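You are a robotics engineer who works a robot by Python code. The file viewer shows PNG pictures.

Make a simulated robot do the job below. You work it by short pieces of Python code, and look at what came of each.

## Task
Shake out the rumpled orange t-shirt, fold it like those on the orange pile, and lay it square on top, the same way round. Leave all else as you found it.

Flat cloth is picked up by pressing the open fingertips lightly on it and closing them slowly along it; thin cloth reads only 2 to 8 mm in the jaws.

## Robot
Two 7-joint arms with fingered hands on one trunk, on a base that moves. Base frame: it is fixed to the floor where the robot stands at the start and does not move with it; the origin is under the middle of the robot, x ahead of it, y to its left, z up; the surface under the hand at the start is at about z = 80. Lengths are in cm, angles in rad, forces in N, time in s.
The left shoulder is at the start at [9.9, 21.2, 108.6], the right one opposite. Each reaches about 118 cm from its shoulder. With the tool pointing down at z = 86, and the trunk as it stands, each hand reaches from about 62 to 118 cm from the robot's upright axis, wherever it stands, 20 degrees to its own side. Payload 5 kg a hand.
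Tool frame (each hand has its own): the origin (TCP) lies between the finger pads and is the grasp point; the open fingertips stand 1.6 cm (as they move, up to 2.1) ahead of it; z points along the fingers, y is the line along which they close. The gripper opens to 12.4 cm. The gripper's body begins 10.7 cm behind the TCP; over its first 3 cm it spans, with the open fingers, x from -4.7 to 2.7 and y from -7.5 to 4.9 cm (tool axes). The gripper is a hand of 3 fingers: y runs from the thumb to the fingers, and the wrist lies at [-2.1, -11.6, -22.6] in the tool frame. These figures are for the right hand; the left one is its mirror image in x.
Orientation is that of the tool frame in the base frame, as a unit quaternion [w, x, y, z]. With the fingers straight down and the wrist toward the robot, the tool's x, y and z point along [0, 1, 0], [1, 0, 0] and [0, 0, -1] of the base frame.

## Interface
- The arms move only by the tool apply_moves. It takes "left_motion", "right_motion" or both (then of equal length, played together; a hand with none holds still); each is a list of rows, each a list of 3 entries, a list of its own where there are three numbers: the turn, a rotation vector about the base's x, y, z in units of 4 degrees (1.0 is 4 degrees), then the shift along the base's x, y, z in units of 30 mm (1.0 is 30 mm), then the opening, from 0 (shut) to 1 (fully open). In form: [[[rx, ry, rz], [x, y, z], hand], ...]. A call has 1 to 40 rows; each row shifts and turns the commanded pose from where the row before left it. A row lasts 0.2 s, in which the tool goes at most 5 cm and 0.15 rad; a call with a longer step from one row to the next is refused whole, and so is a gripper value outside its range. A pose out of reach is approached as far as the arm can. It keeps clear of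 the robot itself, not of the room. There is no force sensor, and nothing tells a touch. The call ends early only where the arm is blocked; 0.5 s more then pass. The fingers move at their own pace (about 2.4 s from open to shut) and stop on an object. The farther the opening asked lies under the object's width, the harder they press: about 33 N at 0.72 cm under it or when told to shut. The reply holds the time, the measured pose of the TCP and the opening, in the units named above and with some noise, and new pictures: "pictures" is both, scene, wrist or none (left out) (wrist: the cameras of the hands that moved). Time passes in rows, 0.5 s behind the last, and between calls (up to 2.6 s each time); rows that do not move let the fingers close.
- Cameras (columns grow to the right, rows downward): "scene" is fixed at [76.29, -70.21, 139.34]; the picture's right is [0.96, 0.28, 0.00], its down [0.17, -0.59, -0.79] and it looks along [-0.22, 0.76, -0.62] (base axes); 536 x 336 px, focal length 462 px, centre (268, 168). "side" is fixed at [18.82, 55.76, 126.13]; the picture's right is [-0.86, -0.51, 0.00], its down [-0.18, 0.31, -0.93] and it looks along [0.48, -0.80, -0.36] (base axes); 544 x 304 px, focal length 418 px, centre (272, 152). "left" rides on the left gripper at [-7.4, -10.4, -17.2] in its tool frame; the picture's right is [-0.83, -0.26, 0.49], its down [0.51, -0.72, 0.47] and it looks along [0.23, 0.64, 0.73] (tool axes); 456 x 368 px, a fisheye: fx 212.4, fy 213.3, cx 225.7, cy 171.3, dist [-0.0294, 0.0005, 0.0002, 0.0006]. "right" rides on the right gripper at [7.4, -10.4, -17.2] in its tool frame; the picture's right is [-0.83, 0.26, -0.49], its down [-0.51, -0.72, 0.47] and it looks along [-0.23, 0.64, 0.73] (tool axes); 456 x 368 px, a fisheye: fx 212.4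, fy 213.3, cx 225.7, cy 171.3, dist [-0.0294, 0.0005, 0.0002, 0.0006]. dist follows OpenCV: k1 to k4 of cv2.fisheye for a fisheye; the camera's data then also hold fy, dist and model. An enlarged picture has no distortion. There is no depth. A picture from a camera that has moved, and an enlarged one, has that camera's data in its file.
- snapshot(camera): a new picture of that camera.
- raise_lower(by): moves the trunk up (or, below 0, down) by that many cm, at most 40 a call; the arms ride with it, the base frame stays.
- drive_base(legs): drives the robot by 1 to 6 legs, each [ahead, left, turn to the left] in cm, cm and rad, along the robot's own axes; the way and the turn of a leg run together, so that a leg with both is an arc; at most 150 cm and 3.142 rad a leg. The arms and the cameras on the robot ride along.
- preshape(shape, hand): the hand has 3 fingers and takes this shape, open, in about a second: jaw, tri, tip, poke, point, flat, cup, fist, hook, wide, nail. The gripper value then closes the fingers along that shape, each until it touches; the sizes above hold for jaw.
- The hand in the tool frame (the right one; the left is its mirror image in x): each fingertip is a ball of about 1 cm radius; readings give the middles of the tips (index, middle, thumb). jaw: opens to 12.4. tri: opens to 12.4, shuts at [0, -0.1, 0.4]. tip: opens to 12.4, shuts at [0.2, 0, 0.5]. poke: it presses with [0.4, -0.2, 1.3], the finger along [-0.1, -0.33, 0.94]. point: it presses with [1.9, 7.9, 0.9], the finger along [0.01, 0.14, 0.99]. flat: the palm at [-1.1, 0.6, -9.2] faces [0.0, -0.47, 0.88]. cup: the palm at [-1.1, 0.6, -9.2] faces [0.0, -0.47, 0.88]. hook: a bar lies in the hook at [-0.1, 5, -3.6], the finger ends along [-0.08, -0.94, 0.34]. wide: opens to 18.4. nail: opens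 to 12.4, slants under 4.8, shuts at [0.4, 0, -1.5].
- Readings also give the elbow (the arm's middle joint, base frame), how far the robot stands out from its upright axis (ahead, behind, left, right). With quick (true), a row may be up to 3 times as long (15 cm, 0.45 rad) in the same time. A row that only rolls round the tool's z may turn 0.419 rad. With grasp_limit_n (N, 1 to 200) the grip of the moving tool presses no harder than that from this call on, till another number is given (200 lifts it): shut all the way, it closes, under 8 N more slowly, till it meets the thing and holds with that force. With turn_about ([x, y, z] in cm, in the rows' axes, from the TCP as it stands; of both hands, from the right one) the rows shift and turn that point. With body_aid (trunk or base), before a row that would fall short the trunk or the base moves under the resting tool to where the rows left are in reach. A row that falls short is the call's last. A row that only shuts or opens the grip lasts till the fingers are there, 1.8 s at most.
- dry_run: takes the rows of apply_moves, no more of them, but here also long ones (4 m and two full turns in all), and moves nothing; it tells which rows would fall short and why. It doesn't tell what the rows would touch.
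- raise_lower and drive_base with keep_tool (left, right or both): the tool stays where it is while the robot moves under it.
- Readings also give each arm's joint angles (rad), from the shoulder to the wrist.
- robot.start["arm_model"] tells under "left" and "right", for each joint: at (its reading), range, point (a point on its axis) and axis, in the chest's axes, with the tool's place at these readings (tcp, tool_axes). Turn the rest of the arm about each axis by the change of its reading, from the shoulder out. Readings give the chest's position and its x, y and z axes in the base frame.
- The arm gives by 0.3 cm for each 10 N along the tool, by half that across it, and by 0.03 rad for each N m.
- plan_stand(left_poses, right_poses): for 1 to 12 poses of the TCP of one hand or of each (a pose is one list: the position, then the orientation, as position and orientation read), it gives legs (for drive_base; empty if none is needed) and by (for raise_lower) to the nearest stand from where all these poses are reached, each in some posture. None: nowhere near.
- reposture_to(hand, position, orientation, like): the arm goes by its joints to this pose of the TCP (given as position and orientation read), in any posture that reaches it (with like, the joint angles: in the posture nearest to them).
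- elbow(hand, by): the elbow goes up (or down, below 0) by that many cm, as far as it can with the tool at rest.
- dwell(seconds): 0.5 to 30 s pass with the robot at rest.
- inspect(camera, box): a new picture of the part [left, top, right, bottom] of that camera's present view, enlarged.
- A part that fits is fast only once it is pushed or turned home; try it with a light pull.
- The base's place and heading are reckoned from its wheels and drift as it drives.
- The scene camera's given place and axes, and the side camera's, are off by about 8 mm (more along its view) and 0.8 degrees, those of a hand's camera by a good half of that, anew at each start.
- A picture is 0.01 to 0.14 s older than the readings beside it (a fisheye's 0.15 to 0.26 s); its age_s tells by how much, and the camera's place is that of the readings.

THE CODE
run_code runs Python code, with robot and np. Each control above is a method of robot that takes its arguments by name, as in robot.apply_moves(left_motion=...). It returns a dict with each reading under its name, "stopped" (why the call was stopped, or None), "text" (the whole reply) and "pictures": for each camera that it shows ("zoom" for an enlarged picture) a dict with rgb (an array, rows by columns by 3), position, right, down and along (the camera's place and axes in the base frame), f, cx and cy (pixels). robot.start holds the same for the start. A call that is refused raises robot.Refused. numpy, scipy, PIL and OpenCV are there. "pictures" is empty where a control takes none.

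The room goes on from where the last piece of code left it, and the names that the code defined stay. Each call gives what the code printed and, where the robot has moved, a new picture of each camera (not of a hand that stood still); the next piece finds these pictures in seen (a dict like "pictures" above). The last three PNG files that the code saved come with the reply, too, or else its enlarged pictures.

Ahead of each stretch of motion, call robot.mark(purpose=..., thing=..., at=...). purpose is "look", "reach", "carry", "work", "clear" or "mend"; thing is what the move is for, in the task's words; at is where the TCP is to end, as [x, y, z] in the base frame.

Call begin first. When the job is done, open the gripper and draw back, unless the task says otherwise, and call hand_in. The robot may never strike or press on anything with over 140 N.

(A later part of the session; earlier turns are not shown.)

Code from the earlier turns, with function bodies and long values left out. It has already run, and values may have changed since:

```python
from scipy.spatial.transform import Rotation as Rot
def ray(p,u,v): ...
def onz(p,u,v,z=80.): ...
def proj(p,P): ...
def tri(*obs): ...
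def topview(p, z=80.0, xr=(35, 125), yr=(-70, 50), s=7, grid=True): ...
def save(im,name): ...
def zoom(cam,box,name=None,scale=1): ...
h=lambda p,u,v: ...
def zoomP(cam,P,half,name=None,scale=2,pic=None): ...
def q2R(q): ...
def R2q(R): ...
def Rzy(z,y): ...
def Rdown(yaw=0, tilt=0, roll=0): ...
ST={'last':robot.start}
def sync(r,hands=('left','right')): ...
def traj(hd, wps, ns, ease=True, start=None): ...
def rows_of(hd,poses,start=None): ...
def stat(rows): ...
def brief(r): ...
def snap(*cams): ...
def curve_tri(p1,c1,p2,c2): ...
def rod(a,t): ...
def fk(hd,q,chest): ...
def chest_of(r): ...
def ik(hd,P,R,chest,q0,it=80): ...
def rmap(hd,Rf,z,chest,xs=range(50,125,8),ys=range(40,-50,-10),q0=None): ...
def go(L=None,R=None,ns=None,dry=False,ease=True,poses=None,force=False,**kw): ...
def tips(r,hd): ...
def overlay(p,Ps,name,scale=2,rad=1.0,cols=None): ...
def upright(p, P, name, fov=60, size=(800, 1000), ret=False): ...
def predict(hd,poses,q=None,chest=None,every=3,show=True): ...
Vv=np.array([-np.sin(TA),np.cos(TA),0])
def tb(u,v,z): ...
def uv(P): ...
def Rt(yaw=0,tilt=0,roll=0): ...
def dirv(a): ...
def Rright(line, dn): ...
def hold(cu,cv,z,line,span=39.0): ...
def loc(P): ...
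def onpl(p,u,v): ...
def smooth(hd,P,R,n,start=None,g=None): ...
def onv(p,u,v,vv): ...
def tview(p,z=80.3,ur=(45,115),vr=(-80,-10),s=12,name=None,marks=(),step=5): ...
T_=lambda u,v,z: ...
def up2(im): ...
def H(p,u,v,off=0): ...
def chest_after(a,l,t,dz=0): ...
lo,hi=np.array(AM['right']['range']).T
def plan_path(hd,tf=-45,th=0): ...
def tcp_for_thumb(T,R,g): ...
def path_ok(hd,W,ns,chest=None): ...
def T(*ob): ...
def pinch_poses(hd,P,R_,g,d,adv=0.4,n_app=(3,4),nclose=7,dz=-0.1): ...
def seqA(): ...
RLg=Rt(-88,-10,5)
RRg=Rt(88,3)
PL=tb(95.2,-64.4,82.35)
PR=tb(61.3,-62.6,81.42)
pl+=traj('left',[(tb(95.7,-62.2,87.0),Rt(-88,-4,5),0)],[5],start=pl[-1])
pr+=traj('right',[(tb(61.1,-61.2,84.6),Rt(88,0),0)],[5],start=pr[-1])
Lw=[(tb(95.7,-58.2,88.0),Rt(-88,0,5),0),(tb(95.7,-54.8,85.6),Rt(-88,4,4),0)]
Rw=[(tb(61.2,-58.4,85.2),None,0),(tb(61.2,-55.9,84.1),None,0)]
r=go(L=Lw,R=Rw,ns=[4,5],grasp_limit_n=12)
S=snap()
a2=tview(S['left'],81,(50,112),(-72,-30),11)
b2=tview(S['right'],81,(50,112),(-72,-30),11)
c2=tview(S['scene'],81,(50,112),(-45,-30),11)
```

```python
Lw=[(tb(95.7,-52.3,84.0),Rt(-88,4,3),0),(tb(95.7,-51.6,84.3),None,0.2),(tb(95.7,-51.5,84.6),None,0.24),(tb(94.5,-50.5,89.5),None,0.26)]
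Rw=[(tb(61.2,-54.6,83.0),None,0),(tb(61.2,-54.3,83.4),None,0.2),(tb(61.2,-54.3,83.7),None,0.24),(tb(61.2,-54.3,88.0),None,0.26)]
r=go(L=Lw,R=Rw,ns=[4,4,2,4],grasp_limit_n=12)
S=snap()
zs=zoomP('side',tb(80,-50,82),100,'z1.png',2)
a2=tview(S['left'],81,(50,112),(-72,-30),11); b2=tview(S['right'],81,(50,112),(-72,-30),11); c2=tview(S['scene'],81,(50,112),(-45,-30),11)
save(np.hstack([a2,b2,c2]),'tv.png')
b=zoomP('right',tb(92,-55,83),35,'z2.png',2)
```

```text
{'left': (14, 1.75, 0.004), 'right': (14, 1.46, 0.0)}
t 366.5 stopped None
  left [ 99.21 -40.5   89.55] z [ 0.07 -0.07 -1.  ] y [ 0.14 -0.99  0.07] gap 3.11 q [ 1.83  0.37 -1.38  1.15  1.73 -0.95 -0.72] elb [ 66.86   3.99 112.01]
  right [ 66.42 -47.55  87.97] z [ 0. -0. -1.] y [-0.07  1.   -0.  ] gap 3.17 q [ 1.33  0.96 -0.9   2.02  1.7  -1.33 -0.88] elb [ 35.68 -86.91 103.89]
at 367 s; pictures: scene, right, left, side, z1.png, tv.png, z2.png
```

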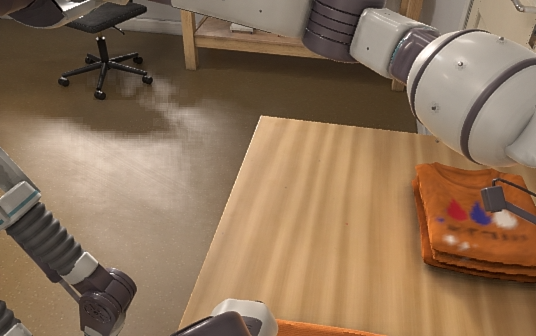

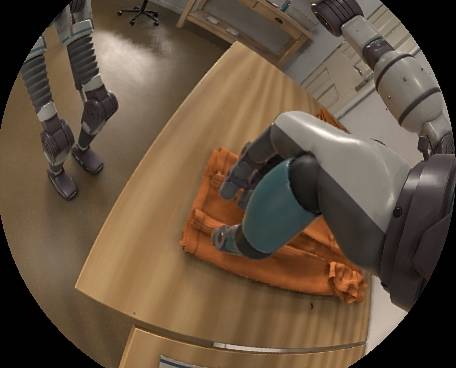

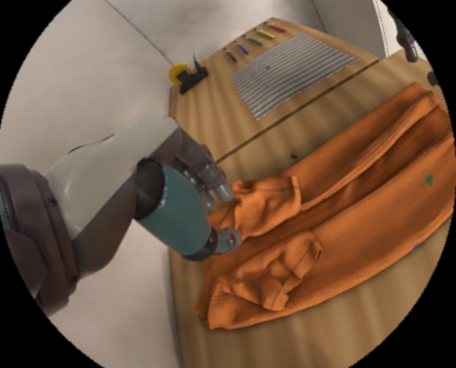

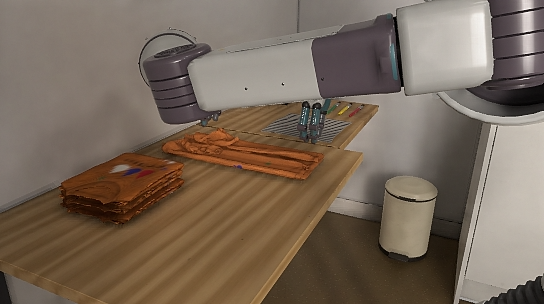

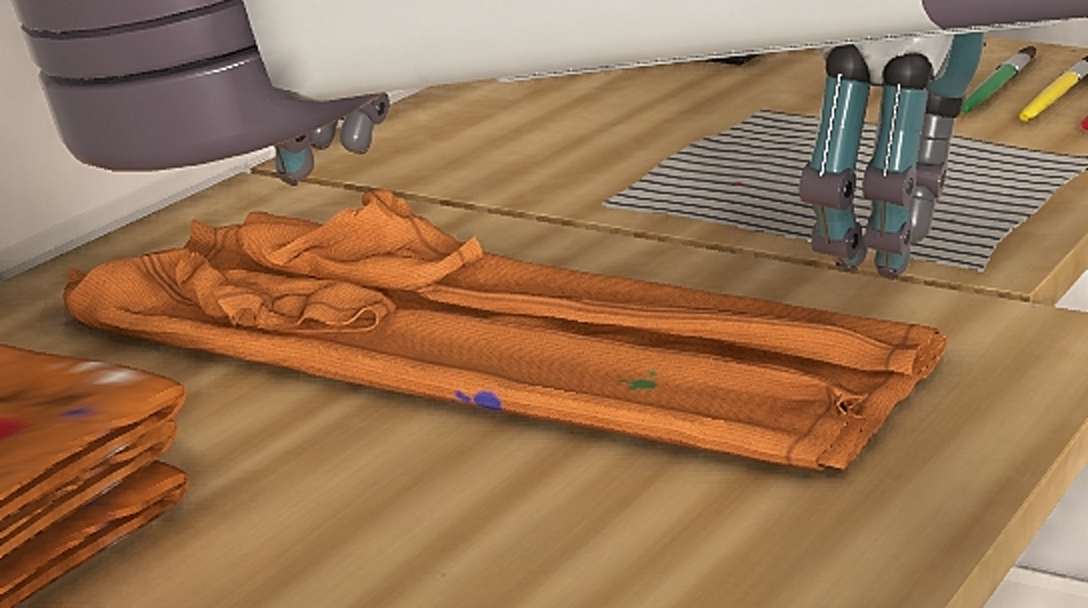

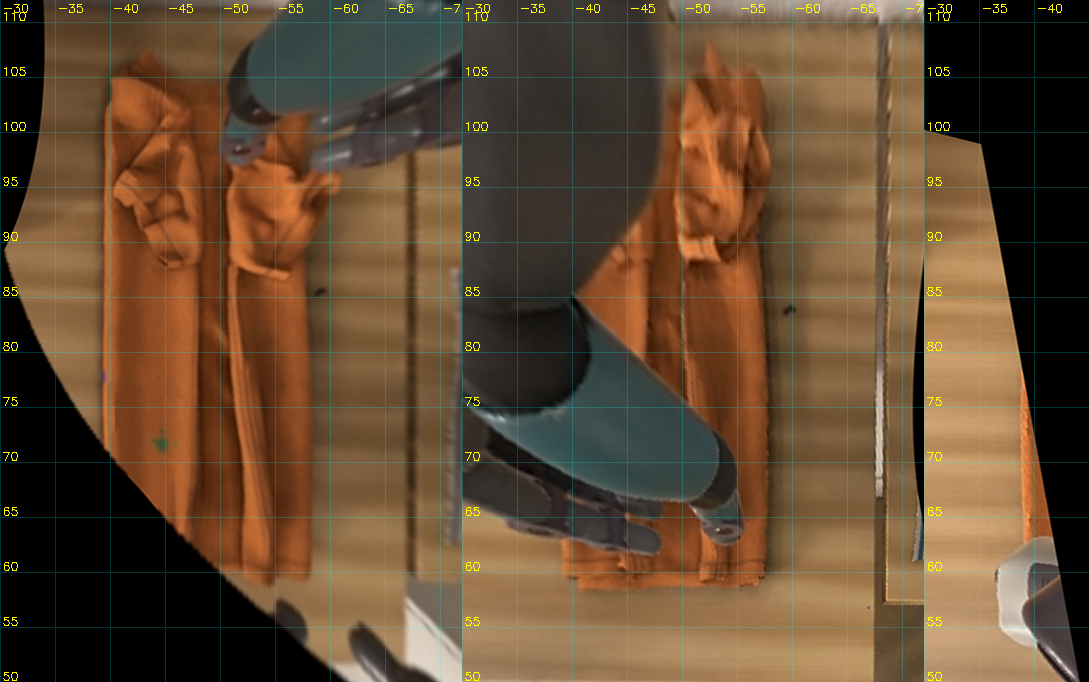

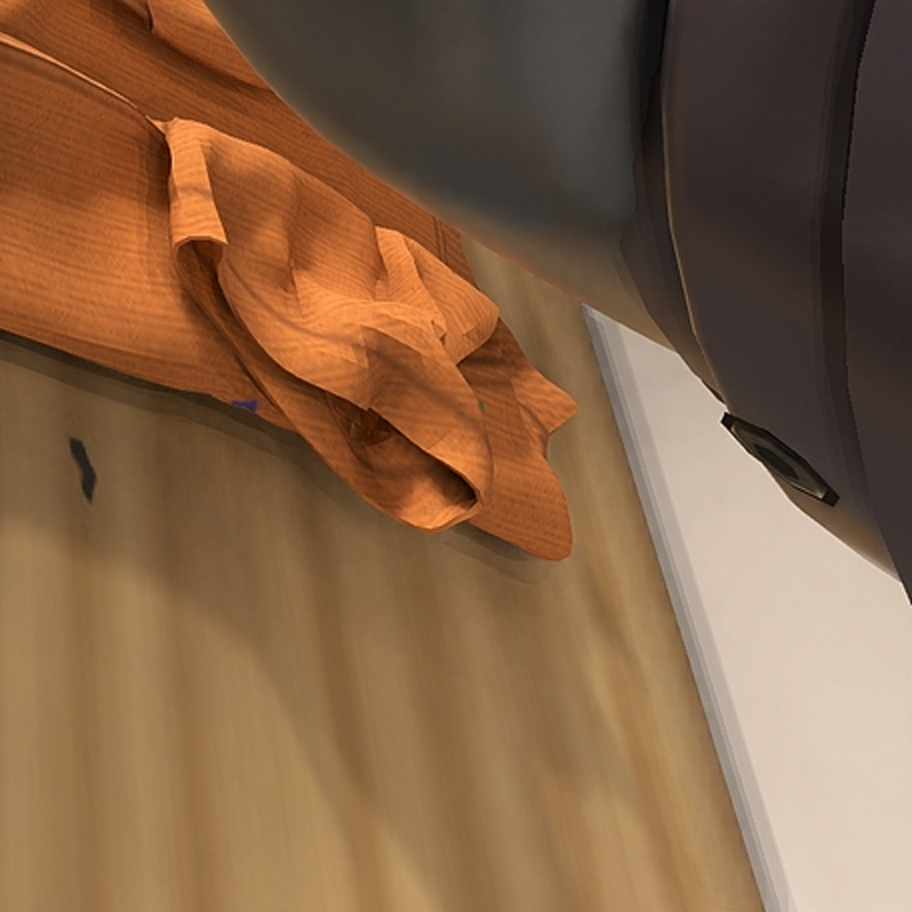

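```python
robot.mark(purpose='reach',thing='hem corners of the orange t-shirt, for the half fold',at=[float(x) for x in tb(60.7,-42.3,81.6)])
RL=Rt(-19,8); RR=Rt(19,8)
L=[(tb(78,-44,90.5),Rt(-55,4,3),0.3),(tb(60.7,-42.2,85.5),RL,0.32)]
R=[(tb(61,-56.0,88.3),Rt(50,4),0.3),(tb(60.7,-55.0,85.5),RR,0.32)]
if go(L=L,R=R,ns=[6,9],dry=True):
    r=go(L=L,R=R,ns=[6,9],grasp_limit_n=12)
    S=snap()
    for hd in('left','right'): print(hd,np.round([uv(p) for p in tips(r,hd)],2))
    a=tview(S['left'],80.6,(50,80),(-65,-32),16); b=tview(S['right'],80.6,(50,80),(-65,-32),16)
    save(np.hstack([a,b]),'tv.png')
```

```text
{'left': (15, 3.97, 0.096), 'right': (15, 0.5, 0.111)}
every row is in reach
{'left': (15, 3.97, 0.096), 'right': (15, 0.5, 0.111)}
t 370.1 stopped None
  left [ 64.6  -35.69  85.35] z [ 0.14 -0.03 -0.99] y [ 0.96 -0.22  0.14] gap 3.93 q [ 1.62  0.55 -1.58  2.35  0.34 -1.7   1.56] elb [ 61.52  12.63 103.31]
  right [ 66.04 -48.42  85.42] z [ 0.13  0.06 -0.99] y [0.9  0.42 0.14] gap 3.94 q [ 0.99  1.11 -0.79  2.37  0.7  -1.01  0.6 ] elb [ 25.38 -90.33 102.77]
left [[ 63.05 -43.95  85.3 ]
 [ 63.86 -41.6   85.26]
 [ 57.72 -41.1   84.66]]
right [[ 63.12 -53.13  85.36]
 [ 64.09 -55.49  85.35]
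 [ 58.   -55.92  84.71]]
at 370 s; pictures: scene, right, left, side, tv.png
```

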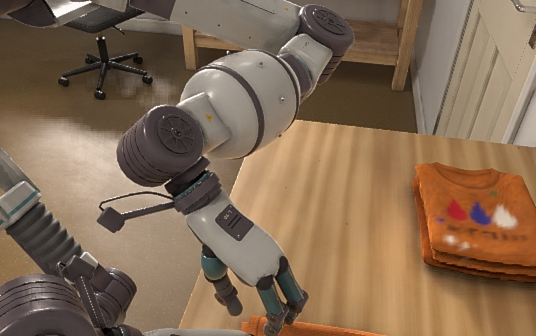

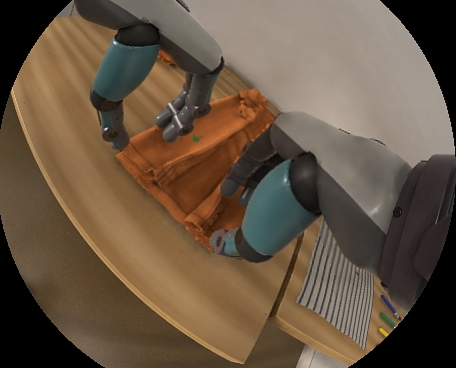

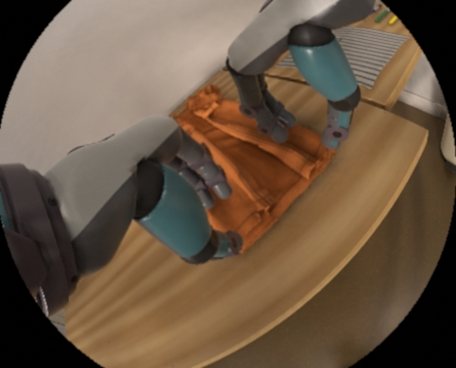

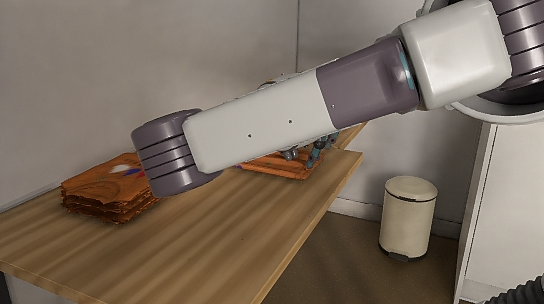

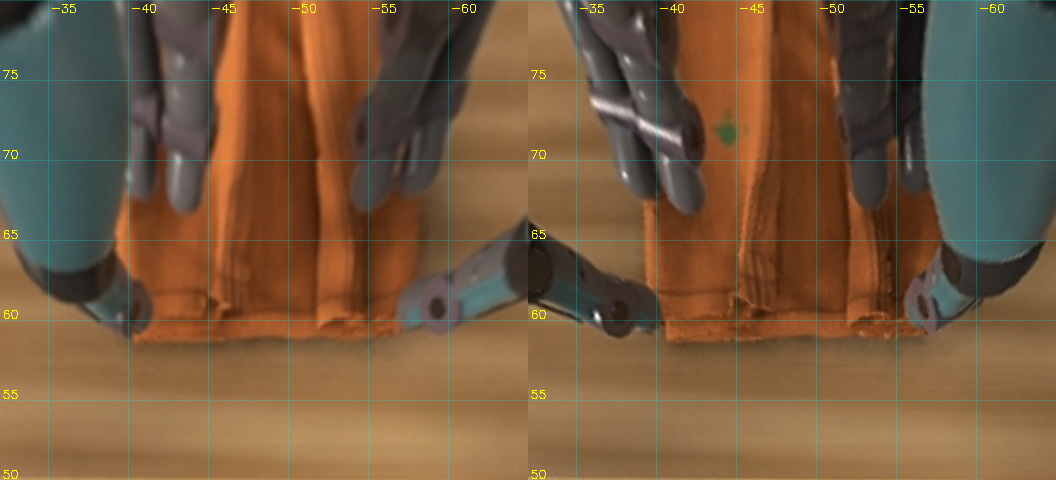

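```python
L=[(tb(60.9,-42.5,81.55),RL,0.32)]; R=[(tb(60.7,-55.0,81.55),RR,0.32)]
pl=traj('left',L,[5]); pr=traj('right',R,[5])
pl+=[list(pl[-1])]; pr+=[list(pr[-1])]
pl+=traj('left',[(tb(61.2,-42.5,81.5),None,0.0),(None,None,0)],[9,2],start=pl[-1])
pr+=traj('right',[(tb(61.0,-55.0,81.5),None,0.0),(None,None,0)],[9,2],start=pr[-1])
pl+=traj('left',[(tb(62.8,-42.2,87.5),Rt(-17,8),0),(tb(70.5,-41.9,95.5),Rt(-15,8),0)],[5,6],start=pl[-1])
pr+=traj('right',[(tb(62.6,-55.2,87.5),Rt(17,8),0),(tb(70.3,-55.4,95.5),Rt(15,8),0)],[5,6],start=pr[-1])
if go(poses={'left':pl,'right':pr},dry=True):
    robot.mark(purpose='work',thing='fold the orange t-shirt in half, hem up to the shoulders',at=[float(x) for x in tb(103.3,-41.5,85)])
    r=go(poses={'left':pl,'right':pr},grasp_limit_n=12)
    S=snap()
    a=zoomP('left',tb(71,-50,91),90,None); b=zoomP('right',tb(71,-46,91),90,None)
    save(np.hstack([up2(a['rgb']),up2(b['rgb'])]),'hands.png')
    zs=zoomP('side',tb(80,-48,86),90,'z1.png',2)
```

```text
{'left': (28, 2.5, 0.007), 'right': (28, 2.5, 0.007)}
every row is in reach
{'left': (28, 2.5, 0.007), 'right': (28, 2.5, 0.007)}
t 377.3 stopped None
  left [ 74.42 -34.41  95.33] z [ 0.14 -0.02 -0.99] y [ 0.98 -0.16  0.14] gap 0.54 q [ 1.76  0.58 -1.4   2.24  0.57 -1.67  1.46] elb [ 63.41  13.9  110.01]
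  right [ 75.51 -47.86  95.4 ] z [ 0.13  0.05 -0.99] y [0.92 0.36 0.14] gap 0.7 q [ 1.26  0.95 -0.76  2.22  0.86 -1.24  0.56] elb [ 35.18 -87.02 102.52]
at 378 s; pictures: scene, right, left, side, hands.png, z1.png
```

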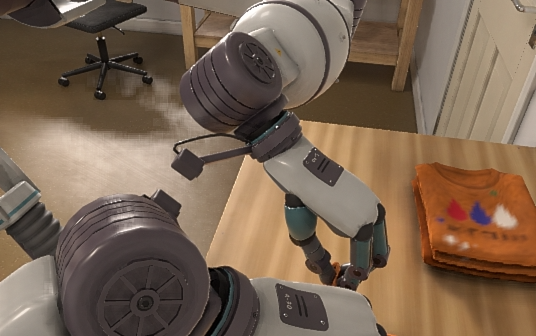

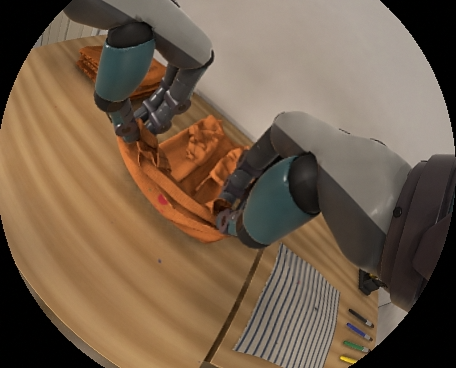

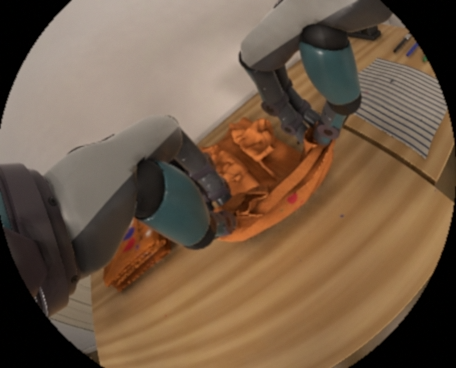

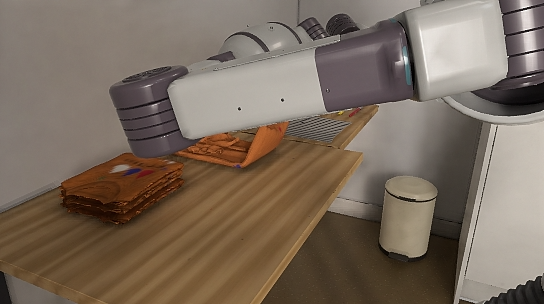

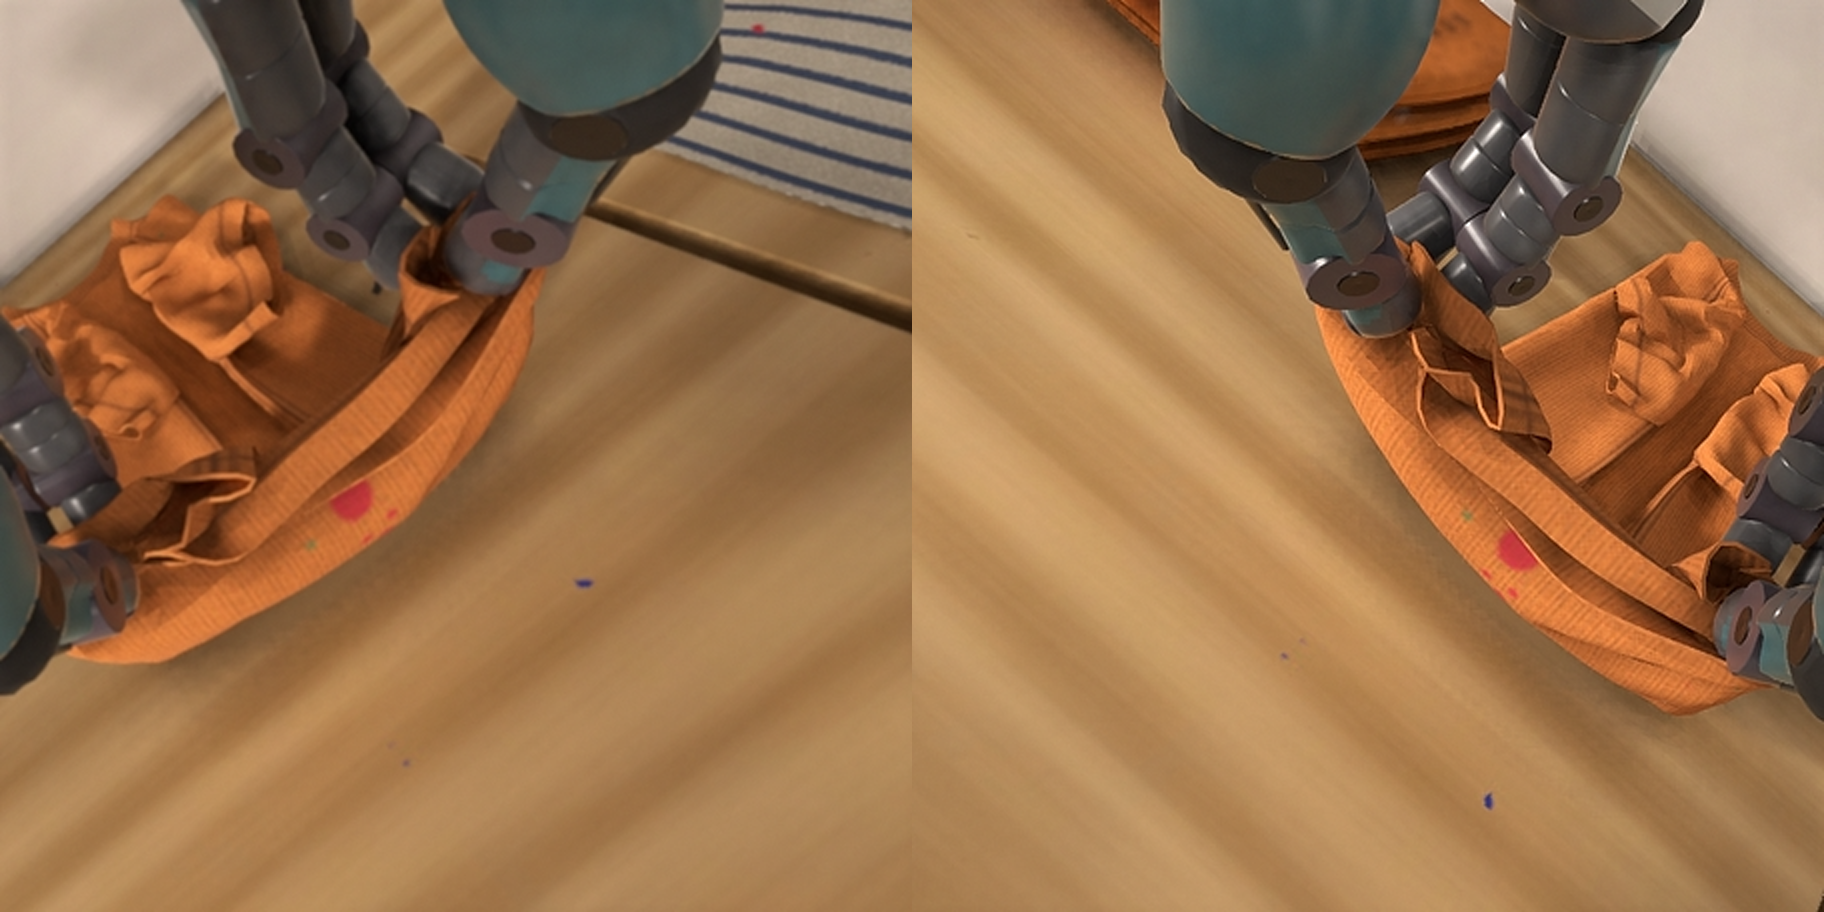

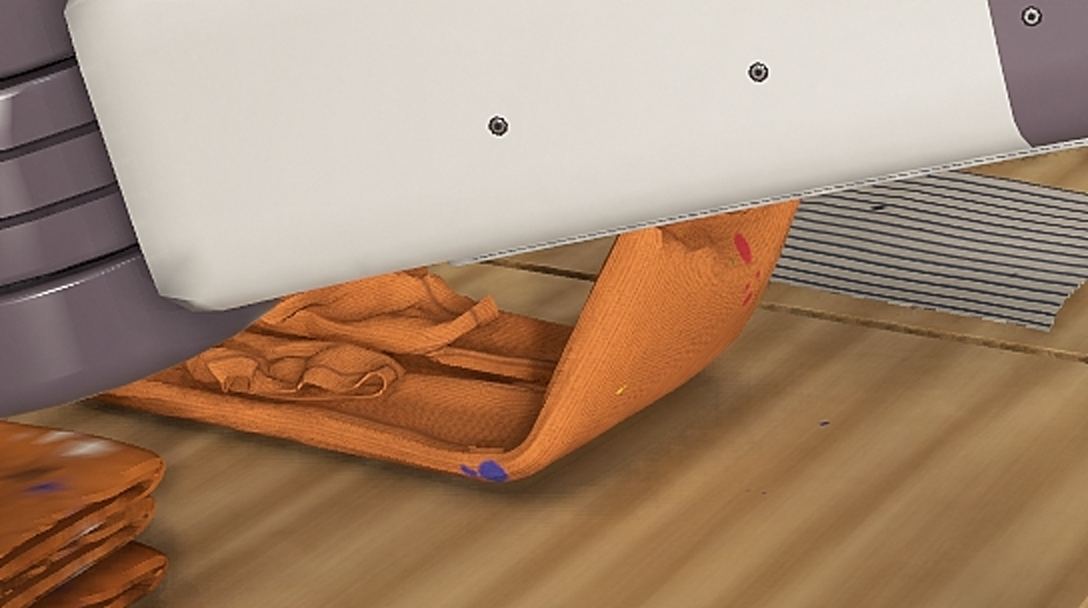

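```python
Lw=[(tb(82,-41.7,99.3),Rt(-15,2),0),(tb(92,-41.5,96),Rt(-15,-6),0),(tb(100.3,-41.4,87.6),Rt(-15,-14),0)]
Rw=[(tb(81.8,-55.6,99.3),Rt(15,2),0),(tb(91.8,-55.8,96),Rt(15,-6),0),(tb(100.1,-55.9,87.6),Rt(15,-14),0)]
if go(L=Lw,R=Rw,ns=[6,5,7],dry=True):
    r=go(L=Lw,R=Rw,ns=[6,5,7],grasp_limit_n=12)
    S=snap()
    zs=zoomP('side',tb(93,-48,84),70,'z1.png',2)
    a=tview(S['left'],82,(70,114),(-66,-32),14); b=tview(S['right'],82,(70,114),(-66,-32),14)
    save(np.hstack([a,b]),'tv.png')
```

```text
{'left': (18, 2.66, 0.028), 'right': (18, 2.66, 0.028)}
every row is in reach
{'left': (18, 2.66, 0.028), 'right': (18, 2.66, 0.028)}
t 381.7 stopped None
  left [103.94 -30.82  87.43] z [-0.24  0.03 -0.97] y [ 0.96 -0.15 -0.24] gap 0.5 q [ 1.81  0.35 -1.31  1.13  1.02 -1.31  0.73] elb [ 66.68   3.23 111.22]
  right [105.23 -45.29  87.6 ] z [-0.23 -0.09 -0.97] y [ 0.91  0.35 -0.24] gap 0.71 q [ 1.69  0.3  -0.95  0.97  0.98 -1.34  0.02] elb [ 59.2  -63.42 106.69]
at 382 s; pictures: scene, right, left, side, z1.png, tv.png
```

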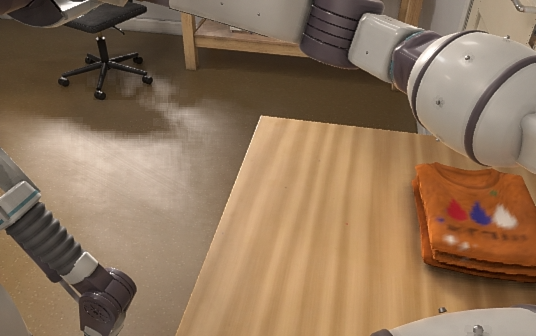

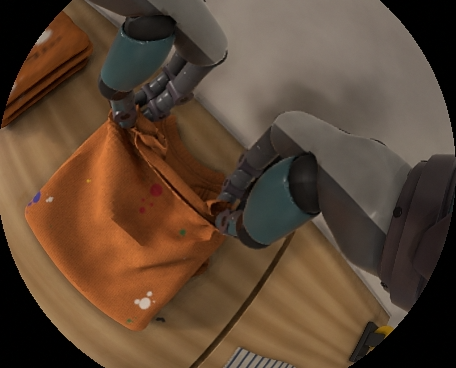

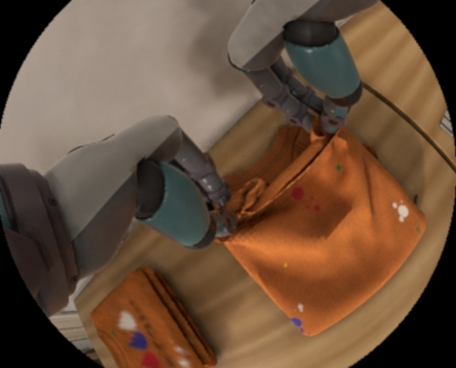

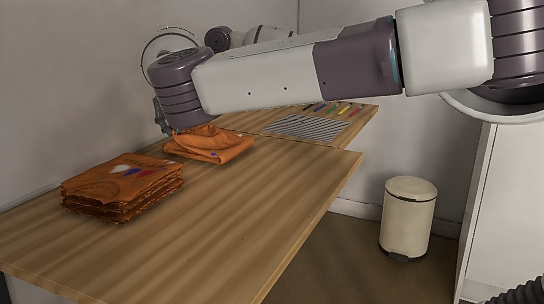

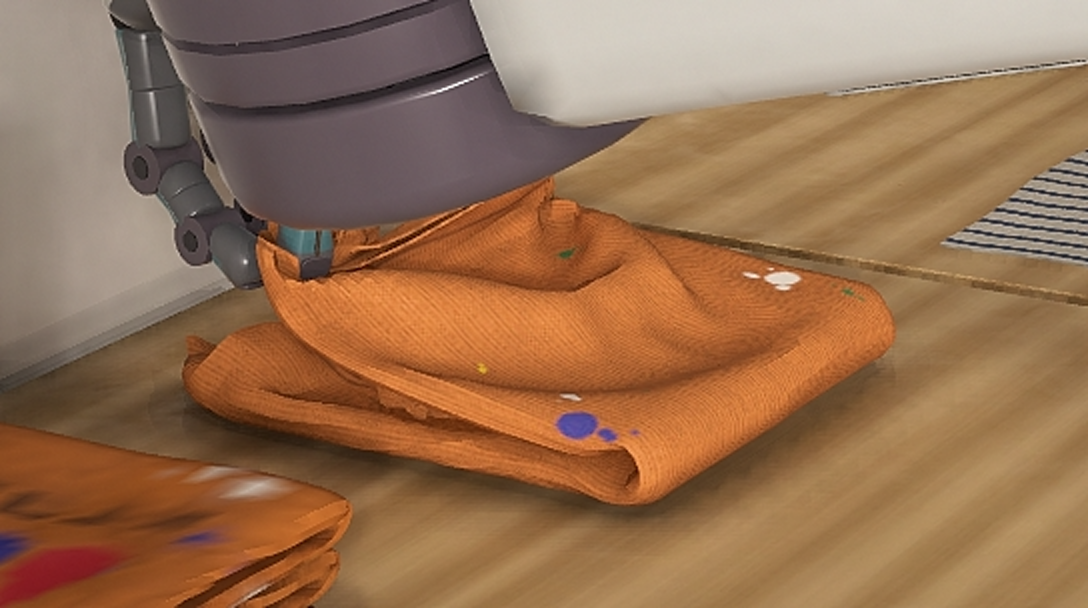

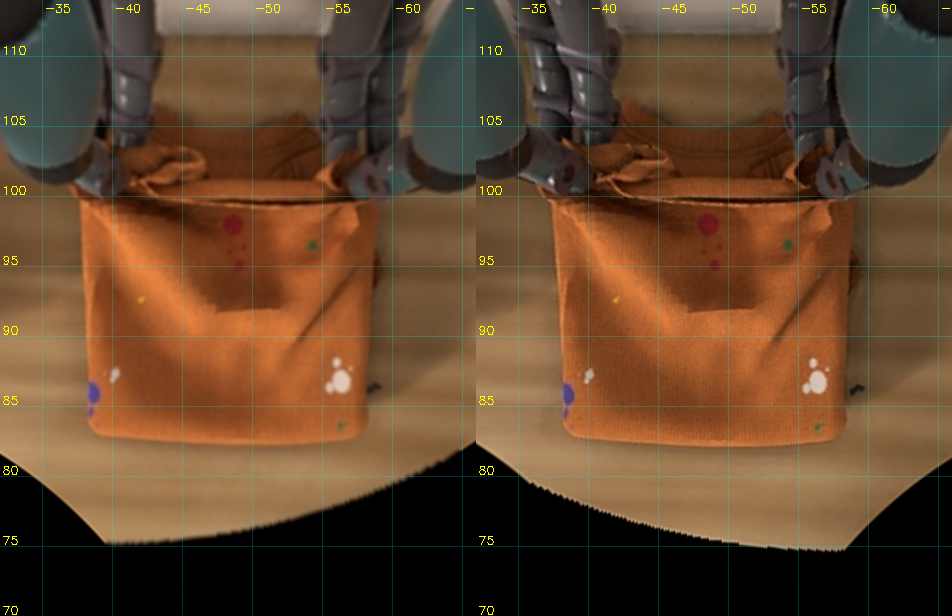

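```python
Lw=[(tb(103.6,-41.6,85.2),Rt(-15,-10),0),(tb(104.2,-41.8,85.3),Rt(-15,-4),0.17),(tb(104.2,-41.8,85.6),None,0.19),(tb(103,-41.6,90.5),Rt(-15,0),0.19)]
Rw=[(tb(103.4,-55.9,85.2),Rt(15,-10),0),(tb(104.0,-55.7,85.3),Rt(15,-4),0.17),(tb(104.0,-55.7,85.6),None,0.19),(tb(102.8,-55.9,90.5),Rt(15,0),0.19)]
ns=[6,4,2,4]
if go(L=Lw,R=Rw,ns=ns,dry=True):
    r=go(L=Lw,R=Rw,ns=ns,grasp_limit_n=12)
    S=snap()
    zs=zoomP('side',tb(93,-48,84),70,'z1.png',2)
    a=tview(S['left'],82,(70,114),(-66,-32),14); b=tview(S['right'],82,(70,114),(-66,-32),14)
    save(np.hstack([a,b]),'tv.png')
```

```text
{'left': (16, 1.72, 0.026), 'right': (16, 1.72, 0.026)}
every row is in reach
{'left': (16, 1.72, 0.026), 'right': (16, 1.72, 0.026)}
t 385.5 stopped None
  left [106.65 -30.7   90.33] z [-0.  0. -1.] y [ 0.99 -0.16 -0.  ] gap 2.33 q [ 1.81  0.42 -1.33  1.27  0.84 -1.17  0.86] elb [ 66.2    6.45 111.67]
  right [107.91 -45.02  90.47] z [-0.   -0.01 -1.  ] y [ 0.93  0.35 -0.  ] gap 2.35 q [ 1.65  0.37 -0.92  1.1   0.94 -1.15  0.07] elb [ 57.01 -66.28 105.32]
at 386 s; pictures: scene, right, left, side, z1.png, tv.png
```

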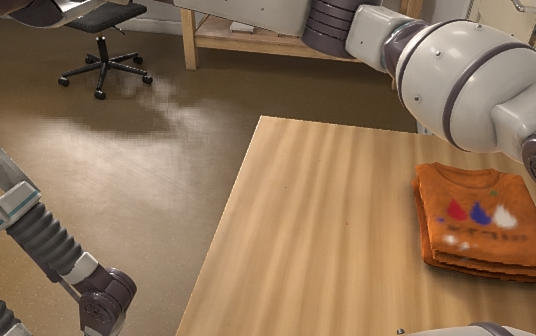

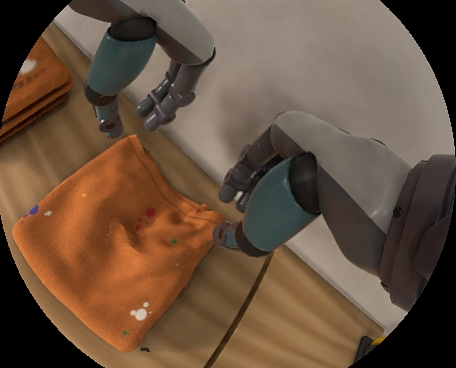

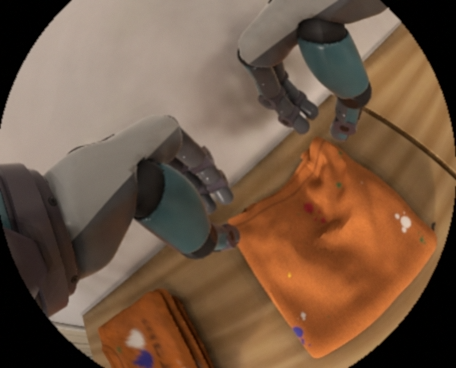

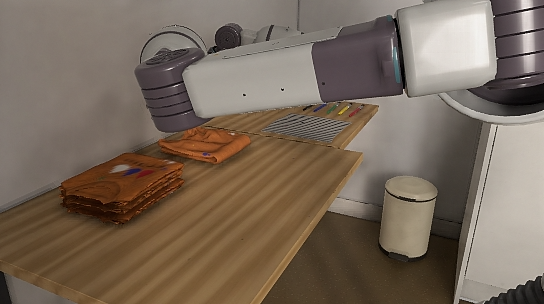

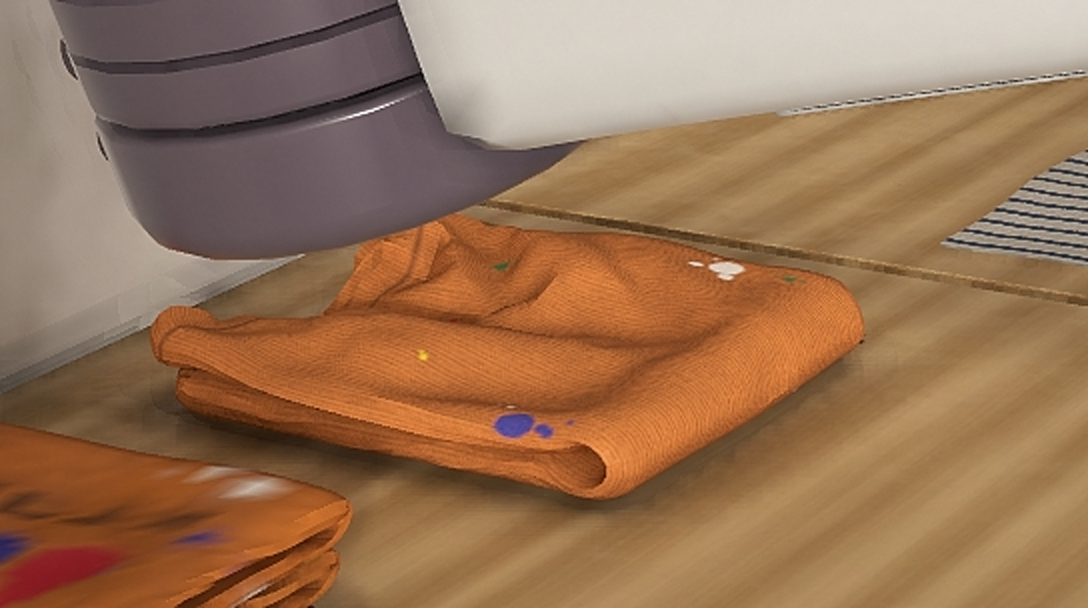

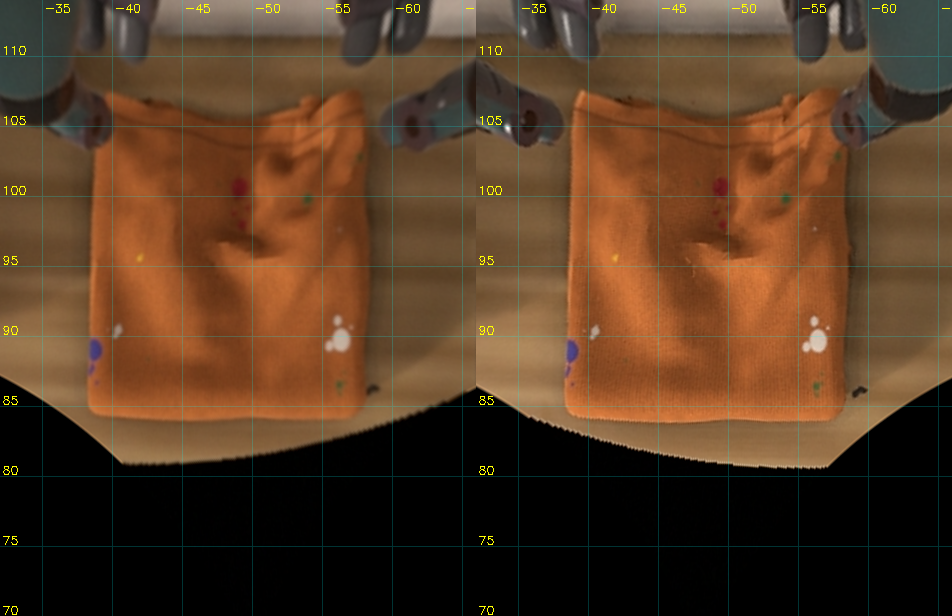

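```python
r=ST['last']; C0=chest_of(r); bx,by,bh=r['robot x, y, heading']; print(bx,by,bh,C0[0],r['trunk travel left (down, up)'])
HS=7.2
def pair(u,v,z,yaw,tilt,g=0,rl=0,rr=0,hs=HS):
    # centre of the fold line; yaw of the pair; tilt: tool z swings toward the pair's 'forward'
    c=tb(u,v,z); lat=Rot.from_euler('z',yaw,degrees=True).apply(Vv)
    return (c+hs*lat,Rt(yaw,tilt,rl),g),(c-hs*lat,Rt(yaw+180,-tilt,rr),g)
def carry_keys():
    return [pair(85.8,-48.3,87,0,12,0.38),pair(85.8,-48.3,81.9,0,12,0.38),pair(86,-48.3,81.9,0,18),pair(88,-48.3,90,0,22),pair(95,-47,102,0,10),pair(94.5,-42,111,-10,0),pair(94.5,-22,112,-55,0),pair(94.5,-2,110,-90,0),pair(94.5,-5,104.5,-90,-12),pair(94.5,-15,97,-90,-28),pair(94.5,-22.6,87.6,-90,-40)]
K=carry_keys(); ns=[12,2,2,3,4,4,6,6,2,4,4]
for a_,l_,t_,dz in [(0,0,0,0),(4,0,0.1,0),(6,4,0.1,0),(8,8,0.1,0),(10,8,0.2,0),(10,12,0.1,0),(6,10,0.2,0),(12,14,0.0,0)]:
    out=[]
    for j,hd in enumerate(('left','right')):
        w=[k[j] for k in K]
        if hd=='right': w=[(tb(92,-60,92),Rt(100,0),0.3)]+w; n=[10]+ns
        else: n=ns
        e,mg,o=path_ok(hd,w,n,chest_after(a_,l_,t_,dz)); E=np.array([x[1] for x in o]); out.append((hd,round(e,3),int(E.argmax()),mg.round(2)))
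    print((a_,l_,t_,dz),out)
```

```text
11.02 -25.74 -0.113 [ 16.93 -25.99 123.11] [-41.6, 14.7]
(0, 0, 0, 0) [('left', np.float64(0.002), 2, array([0.99, 0.77, 1.06, 0.63, 1.06, 0.31, 1.42])), ('right', np.float64(0.097), 36, array([0.48, 0.13, 0.  , 0.31, 0.  , 0.  , 0.  ]))]
(4, 0, 0.1, 0) [('left', np.float64(0.002), 13, array([1.  , 0.71, 1.02, 0.59, 1.05, 0.32, 1.41])), ('right', np.float64(0.002), 22, array([0.39, 0.29, 0.27, 0.72, 0.  , 0.  , 0.37]))]
(6, 4, 0.1, 0) [('left', np.float64(0.002), 13, array([1.  , 0.71, 0.98, 0.59, 1.04, 0.34, 1.37])), ('right', np.float64(0.002), 22, array([0.34, 0.38, 0.41, 0.9 , 0.  , 0.  , 0.4 ]))]
(8, 8, 0.1, 0) [('left', np.float64(0.002), 9, array([1.  , 0.67, 0.95, 0.59, 1.04, 0.28, 1.32])), ('right', np.float64(0.002), 22, array([0.34, 0.49, 0.46, 0.85, 0.  , 0.  , 0.42]))]
(10, 8, 0.2, 0) [('left', np.float64(0.002), 14, array([1.  , 0.56, 0.91, 0.6 , 1.06, 0.28, 1.33])), ('right', np.float64(0.002), 25, array([0.36, 0.64, 0.51, 0.73, 0.1 , 0.  , 0.51]))]
(10, 12, 0.1, 0) [('left', np.float64(0.002), 9, array([1.01, 0.6 , 0.92, 0.61, 1.05, 0.22, 1.28])), ('right', np.float64(0.002), 25, array([0.33, 0.58, 0.47, 0.75, 0.03, 0.  , 0.42]))]
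(6, 10, 0.2, 0) [('left', np.float64(0.002), 15, array([0.98, 0.46, 0.93, 0.73, 1.09, 0.35, 1.35])), ('right', np.float64(0.002), 25, array([0.31, 0.62, 0.38, 0.82, 0.  , 0.  , 0.38]))]
(12, 14, 0.0, 0) [('left', np.float64(0.002), 9, array([1.03, 0.67, 0.92, 0.54, 1.02, 0.13, 1.22])), ('right', np.float64(0.002), 22, array([0.32, 0.51, 0.51, 0.74, 0.04, 0.  , 0.4 ]))]
at 386 s; pictures: none, as the robot has not moved
```

```python
w=[(tb(92,-60,92),Rt(100,0),0.3)]+[k[1] for k in K]
o=predict('right',traj('right',w,[10]+ns),chest=chest_after(6,4,0.1),every=4)
def keys2(yr,roll_r=0):
    out=[]
    for (u,v,z,yaw,tilt,g) in [(85.8,-48.3,87,0,12,.38),(85.8,-48.3,81.9,0,12,.38),(86,-48.3,81.9,0,18,0),(88,-48.3,90,0,22,0),(95,-47,102,0,10,0),(94.5,-42,111,-10,0,0),(94.5,-22,112,-55,0,0),(94.5,-2,110,-90,0,0),(94.5,-5,104.5,-90,-12,0),(94.5,-15,97,-90,-25,0),(94.5,-22.6,87.6,-90,-35,0)]:
        lat=Rot.from_euler('z',yaw,degrees=True).apply(Vv)
        Rp=Rt(yaw,tilt)*Rt(0,12).inv()
        out.append((tb(u,v,z)-HS*lat,Rp*Rt(yr,12,roll_r),g))
    return out
for yr,ro in ((30,0),(25,12)):
  for a_,l_,t_ in [(0,0,0),(6,4,0.1),(10,12,0.1),(12,20,0),(14,25,-0.1)]:
    e,mg,o=path_ok('right',keys2(yr,ro),ns,chest_after(a_,l_,t_)); print(yr,ro,(a_,l_,t_),round(e,3),mg.round(2))
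```

```text
right 3 [105.07 -46.86  91.03] q [ 1.53  0.69 -0.81  1.32  1.4  -1.27 -0.56] e 0.0 elb [ 59.21 -71.79 104.4 ] wr [100.16 -57.57 113.57]
right 7 [ 99.68 -49.69  91.84] q [ 1.56  0.69 -0.81  1.24  1.66 -1.56 -1.15] e 0.0 elb [ 59.53 -72.12 105.61] wr [101.59 -61.3  114.39]
right 11 [ 96.18 -49.94  91.87] q [ 1.61  0.66 -0.87  1.21  1.71 -1.83 -1.58] e 0.0 elb [ 61.1  -70.74 106.64] wr [102.92 -58.61 114.81]
right 15 [ 93.28 -48.31  90.8 ] q [ 1.62  0.65 -0.95  1.3   1.67 -1.97 -1.9 ] e 0.0 elb [ 61.64 -70.03 106.66] wr [101.54 -52.42 114.49]
right 19 [ 91.34 -46.67  88.57] q [ 1.67  0.66 -1.12  1.42  1.6  -2.01 -2.25] e 0.0 elb [ 62.07 -70.22 108.08] wr [ 98.88 -46.02 112.84]
right 23 [ 91.05 -46.39  81.9 ] q [ 1.64  0.65 -1.23  1.43  1.49 -1.95 -2.48] e 0.001 elb [ 61.72 -69.89 106.62] wr [ 97.39 -43.59 106.36]
right 27 [ 92.34 -46.26  86.64] q [ 1.67  0.7  -1.19  1.55  1.45 -1.89 -2.44] e 0.0 elb [ 60.88 -71.95 108.42] wr [ 94.98 -43.85 111.82]
right 31 [ 99.18 -44.84  99.21] q [ 2.02  0.54 -1.44  1.19  1.72 -2.01 -2.55] e 0.0 elb [ 67.53 -65.32 120.52] wr [105.12 -42.09 123.79]
right 35 [ 98.58 -40.88 109.89] q [ 2.38  0.36 -2.    0.95  2.31 -2.01 -2.55] e 0.0 elb [ 68.96 -57.57 134.83] wr [109.2  -39.12 132.93]
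right 39 [ 94.36 -29.61 111.75] q [ 2.46  0.33 -2.07  1.1   2.64 -1.74 -2.04] e 0.0 elb [ 68.22 -56.22 138.34] wr [105.67 -32.89 134.29]
right 43 [ 89.97 -12.44 111.95] q [ 2.53  0.24 -2.07  1.29  2.78 -1.25 -1.49] e 0.0 elb [ 67.88 -52.02 141.71] wr [ 98.37 -20.69 134.49]
right 47 [ 87.21   5.75 110.62] q [ 2.6  -0.   -2.13  1.3   2.84 -0.84 -1.05] e 0.0 elb [ 67.28 -40.37 144.54] wr [ 91.65  -5.15 133.17]
right 51 [ 87.58   1.83 102.44] q [ 2.39  0.23 -2.05  1.5   2.85 -0.56 -1.19] e 0.0 elb [ 70.34 -51.34 135.43] wr [ 91.48 -15.2  120.92]
right 55 [88.63 -8.34 94.36] q [ 2.05  0.51 -1.84  1.55  2.86 -0.61 -1.52] e 0.0 elb [ 68.14 -64.07 120.19] wr [ 92.96 -29.54 107.72]
right 58 [ 89.16 -13.51  87.6 ] q [ 1.77  0.6  -1.64  1.46  2.86 -0.75 -1.71] e 0.0 elb [ 64.45 -67.49 109.68] wr [ 93.68 -36.52  97.43]
30 0 (0, 0, 0) 0.118 [0.66 0.   0.91 0.76 1.59 0.   0.57]
30 0 (6, 4, 0.1) 0.002 [0.69 0.18 0.97 0.55 1.6  0.   0.44]
30 0 (10, 12, 0.1) 0.002 [0.63 0.35 0.88 0.41 1.48 0.   0.34]
30 0 (12, 20, 0) 0.002 [0.62 0.4  0.88 0.36 1.43 0.   0.36]
30 0 (14, 25, -0.1) 0.002 [0.62 0.39 0.9  0.33 1.35 0.   0.38]
25 12 (0, 0, 0) 0.026 [0.75 0.   1.03 0.81 1.62 0.   0.37]
25 12 (6, 4, 0.1) 0.002 [0.71 0.21 0.97 0.54 1.55 0.   0.18]
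25 12 (10, 12, 0.1) 0.002 [0.65 0.36 0.87 0.37 1.42 0.   0.09]
25 12 (12, 20, 0) 0.002 [0.64 0.41 0.87 0.31 1.26 0.   0.11]
25 12 (14, 25, -0.1) 0.002 [0.64 0.41 0.88 0.28 1.21 0.   0.13]
at 386 s; pictures: none, as the robot has not moved
```

```python
def as_from(a,l,t):
    d=Rot.from_euler('z',bh).apply([a,l,0]); Ri=Rot.from_euler('z',-t); B=np.array([bx,by,0])
    return lambda p:[B+Ri.apply(p[0]-B-d),Ri*p[1],p[2]]
def carry_keys():
    return [pair(85.8,-48.3,87,0,13,0.38),pair(85.8,-48.3,81.9,0,13,0.38),pair(86,-48.3,81.9,0,19),pair(88,-48.3,90,0,25),pair(94,-47.5,101,0,22),
            pair(94.5,-43,110.5,-8,18),pair(94.5,-23,111.5,-52,10,rl=7,rr=-7),pair(94.5,-2,109,-90,0,rl=10,rr=-10),pair(94.5,-5,104,-90,-12,rl=10,rr=-10),pair(94.5,-15,97,-90,-26,rl=9,rr=-8),pair(94.5,-22.6,87.6,-90,-35,rl=8,rr=-5)]
K=carry_keys(); ns=[6,1,1,2,2,3,4,4,2,3,3]
def emul(a,l,t,K,verbose=False):
    f=as_from(a,l,t)
    pl=traj('left',[(tb(94,-40,91),Rt(-8,6),0.3)]+[k[0] for k in K],[4]+ns,ease=False); pr=traj('right',[(tb(92,-60,92),Rt(100,0,-10),0.3)]+[k[1] for k in K],[4]+ns,ease=False)
    rows={hd+'_motion':rows_of(hd,[f(p) for p in P]) for hd,P in(('left',pl),('right',pr))}
    d=robot.dry_run(**rows); out=[]
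    for hd,P in(('left',pl),('right',pr)):
        o=predict(hd,P,chest=chest_after(a,l,t),show=False); Q=np.array([x[0] for x in o]); out.append((hd,np.minimum(Q-lo,hi-Q).min(0).round(2),'max elb z',round(max(x[2][3][2] for x in o)),'max wr u',round(max(uv(x[2][5])[0] for x in o),1)))
    print((a,l,t),d['text'].split('fingertips')[0][:400].replace('\n',' | ')); print('    ',out)
for c in [(0,0,0),(0,0,0.15),(4,2,0.1),(6,4,0.1),(8,8,0.1),(8,6,0.2)]: emul(*c,K)
```

```text
(0, 0, 0) every row is in reach | left 
     [('left', array([0.98, 0.86, 1.05, 0.62, 0.95, 0.45, 1.41]), 'max elb z', 120, 'max wr u', np.float64(100.3)), ('right', array([0.77, 0.27, 1.08, 0.78, 0.73, 0.  , 0.33]), 'max elb z', 128, 'max wr u', np.float64(97.8))]
(0, 0, 0.15) every row is in reach | left 
     [('left', array([0.96, 0.65, 1.02, 0.71, 0.98, 0.5 , 1.45]), 'max elb z', 121, 'max wr u', np.float64(100.3)), ('right', array([0.79, 0.48, 1.1 , 0.97, 0.69, 0.  , 0.42]), 'max elb z', 128, 'max wr u', np.float64(97.8))]
(4, 2, 0.1) every row is in reach | left 
     [('left', array([0.97, 0.74, 1.  , 0.6 , 0.96, 0.39, 1.39]), 'max elb z', 120, 'max wr u', np.float64(100.3)), ('right', array([0.8 , 0.48, 1.12, 0.97, 0.72, 0.  , 0.48]), 'max elb z', 127, 'max wr u', np.float64(97.8))]
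(6, 4, 0.1) every row is in reach | left 
     [('left', array([0.98, 0.74, 0.98, 0.58, 0.96, 0.33, 1.36]), 'max elb z', 120, 'max wr u', np.float64(100.3)), ('right', array([0.81, 0.53, 1.11, 0.88, 0.7 , 0.  , 0.51]), 'max elb z', 126, 'max wr u', np.float64(97.8))]
(8, 8, 0.1) every row is in reach | left 
     [('left', array([0.97, 0.68, 0.94, 0.58, 0.97, 0.27, 1.32]), 'max elb z', 120, 'max wr u', np.float64(100.3)), ('right', array([0.81, 0.63, 1.09, 0.78, 0.65, 0.  , 0.51]), 'max elb z', 126, 'max wr u', np.float64(97.8))]
(8, 6, 0.2) every row is in reach | left 
     [('left', array([0.96, 0.59, 0.93, 0.61, 0.98, 0.32, 1.35]), 'max elb z', 120, 'max wr u', np.float64(100.3)), ('right', array([0.82, 0.71, 1.09, 0.73, 0.64, 0.  , 0.56]), 'max elb z', 126, 'max wr u', np.float64(97.8))]
at 386 s; pictures: scene, side
```

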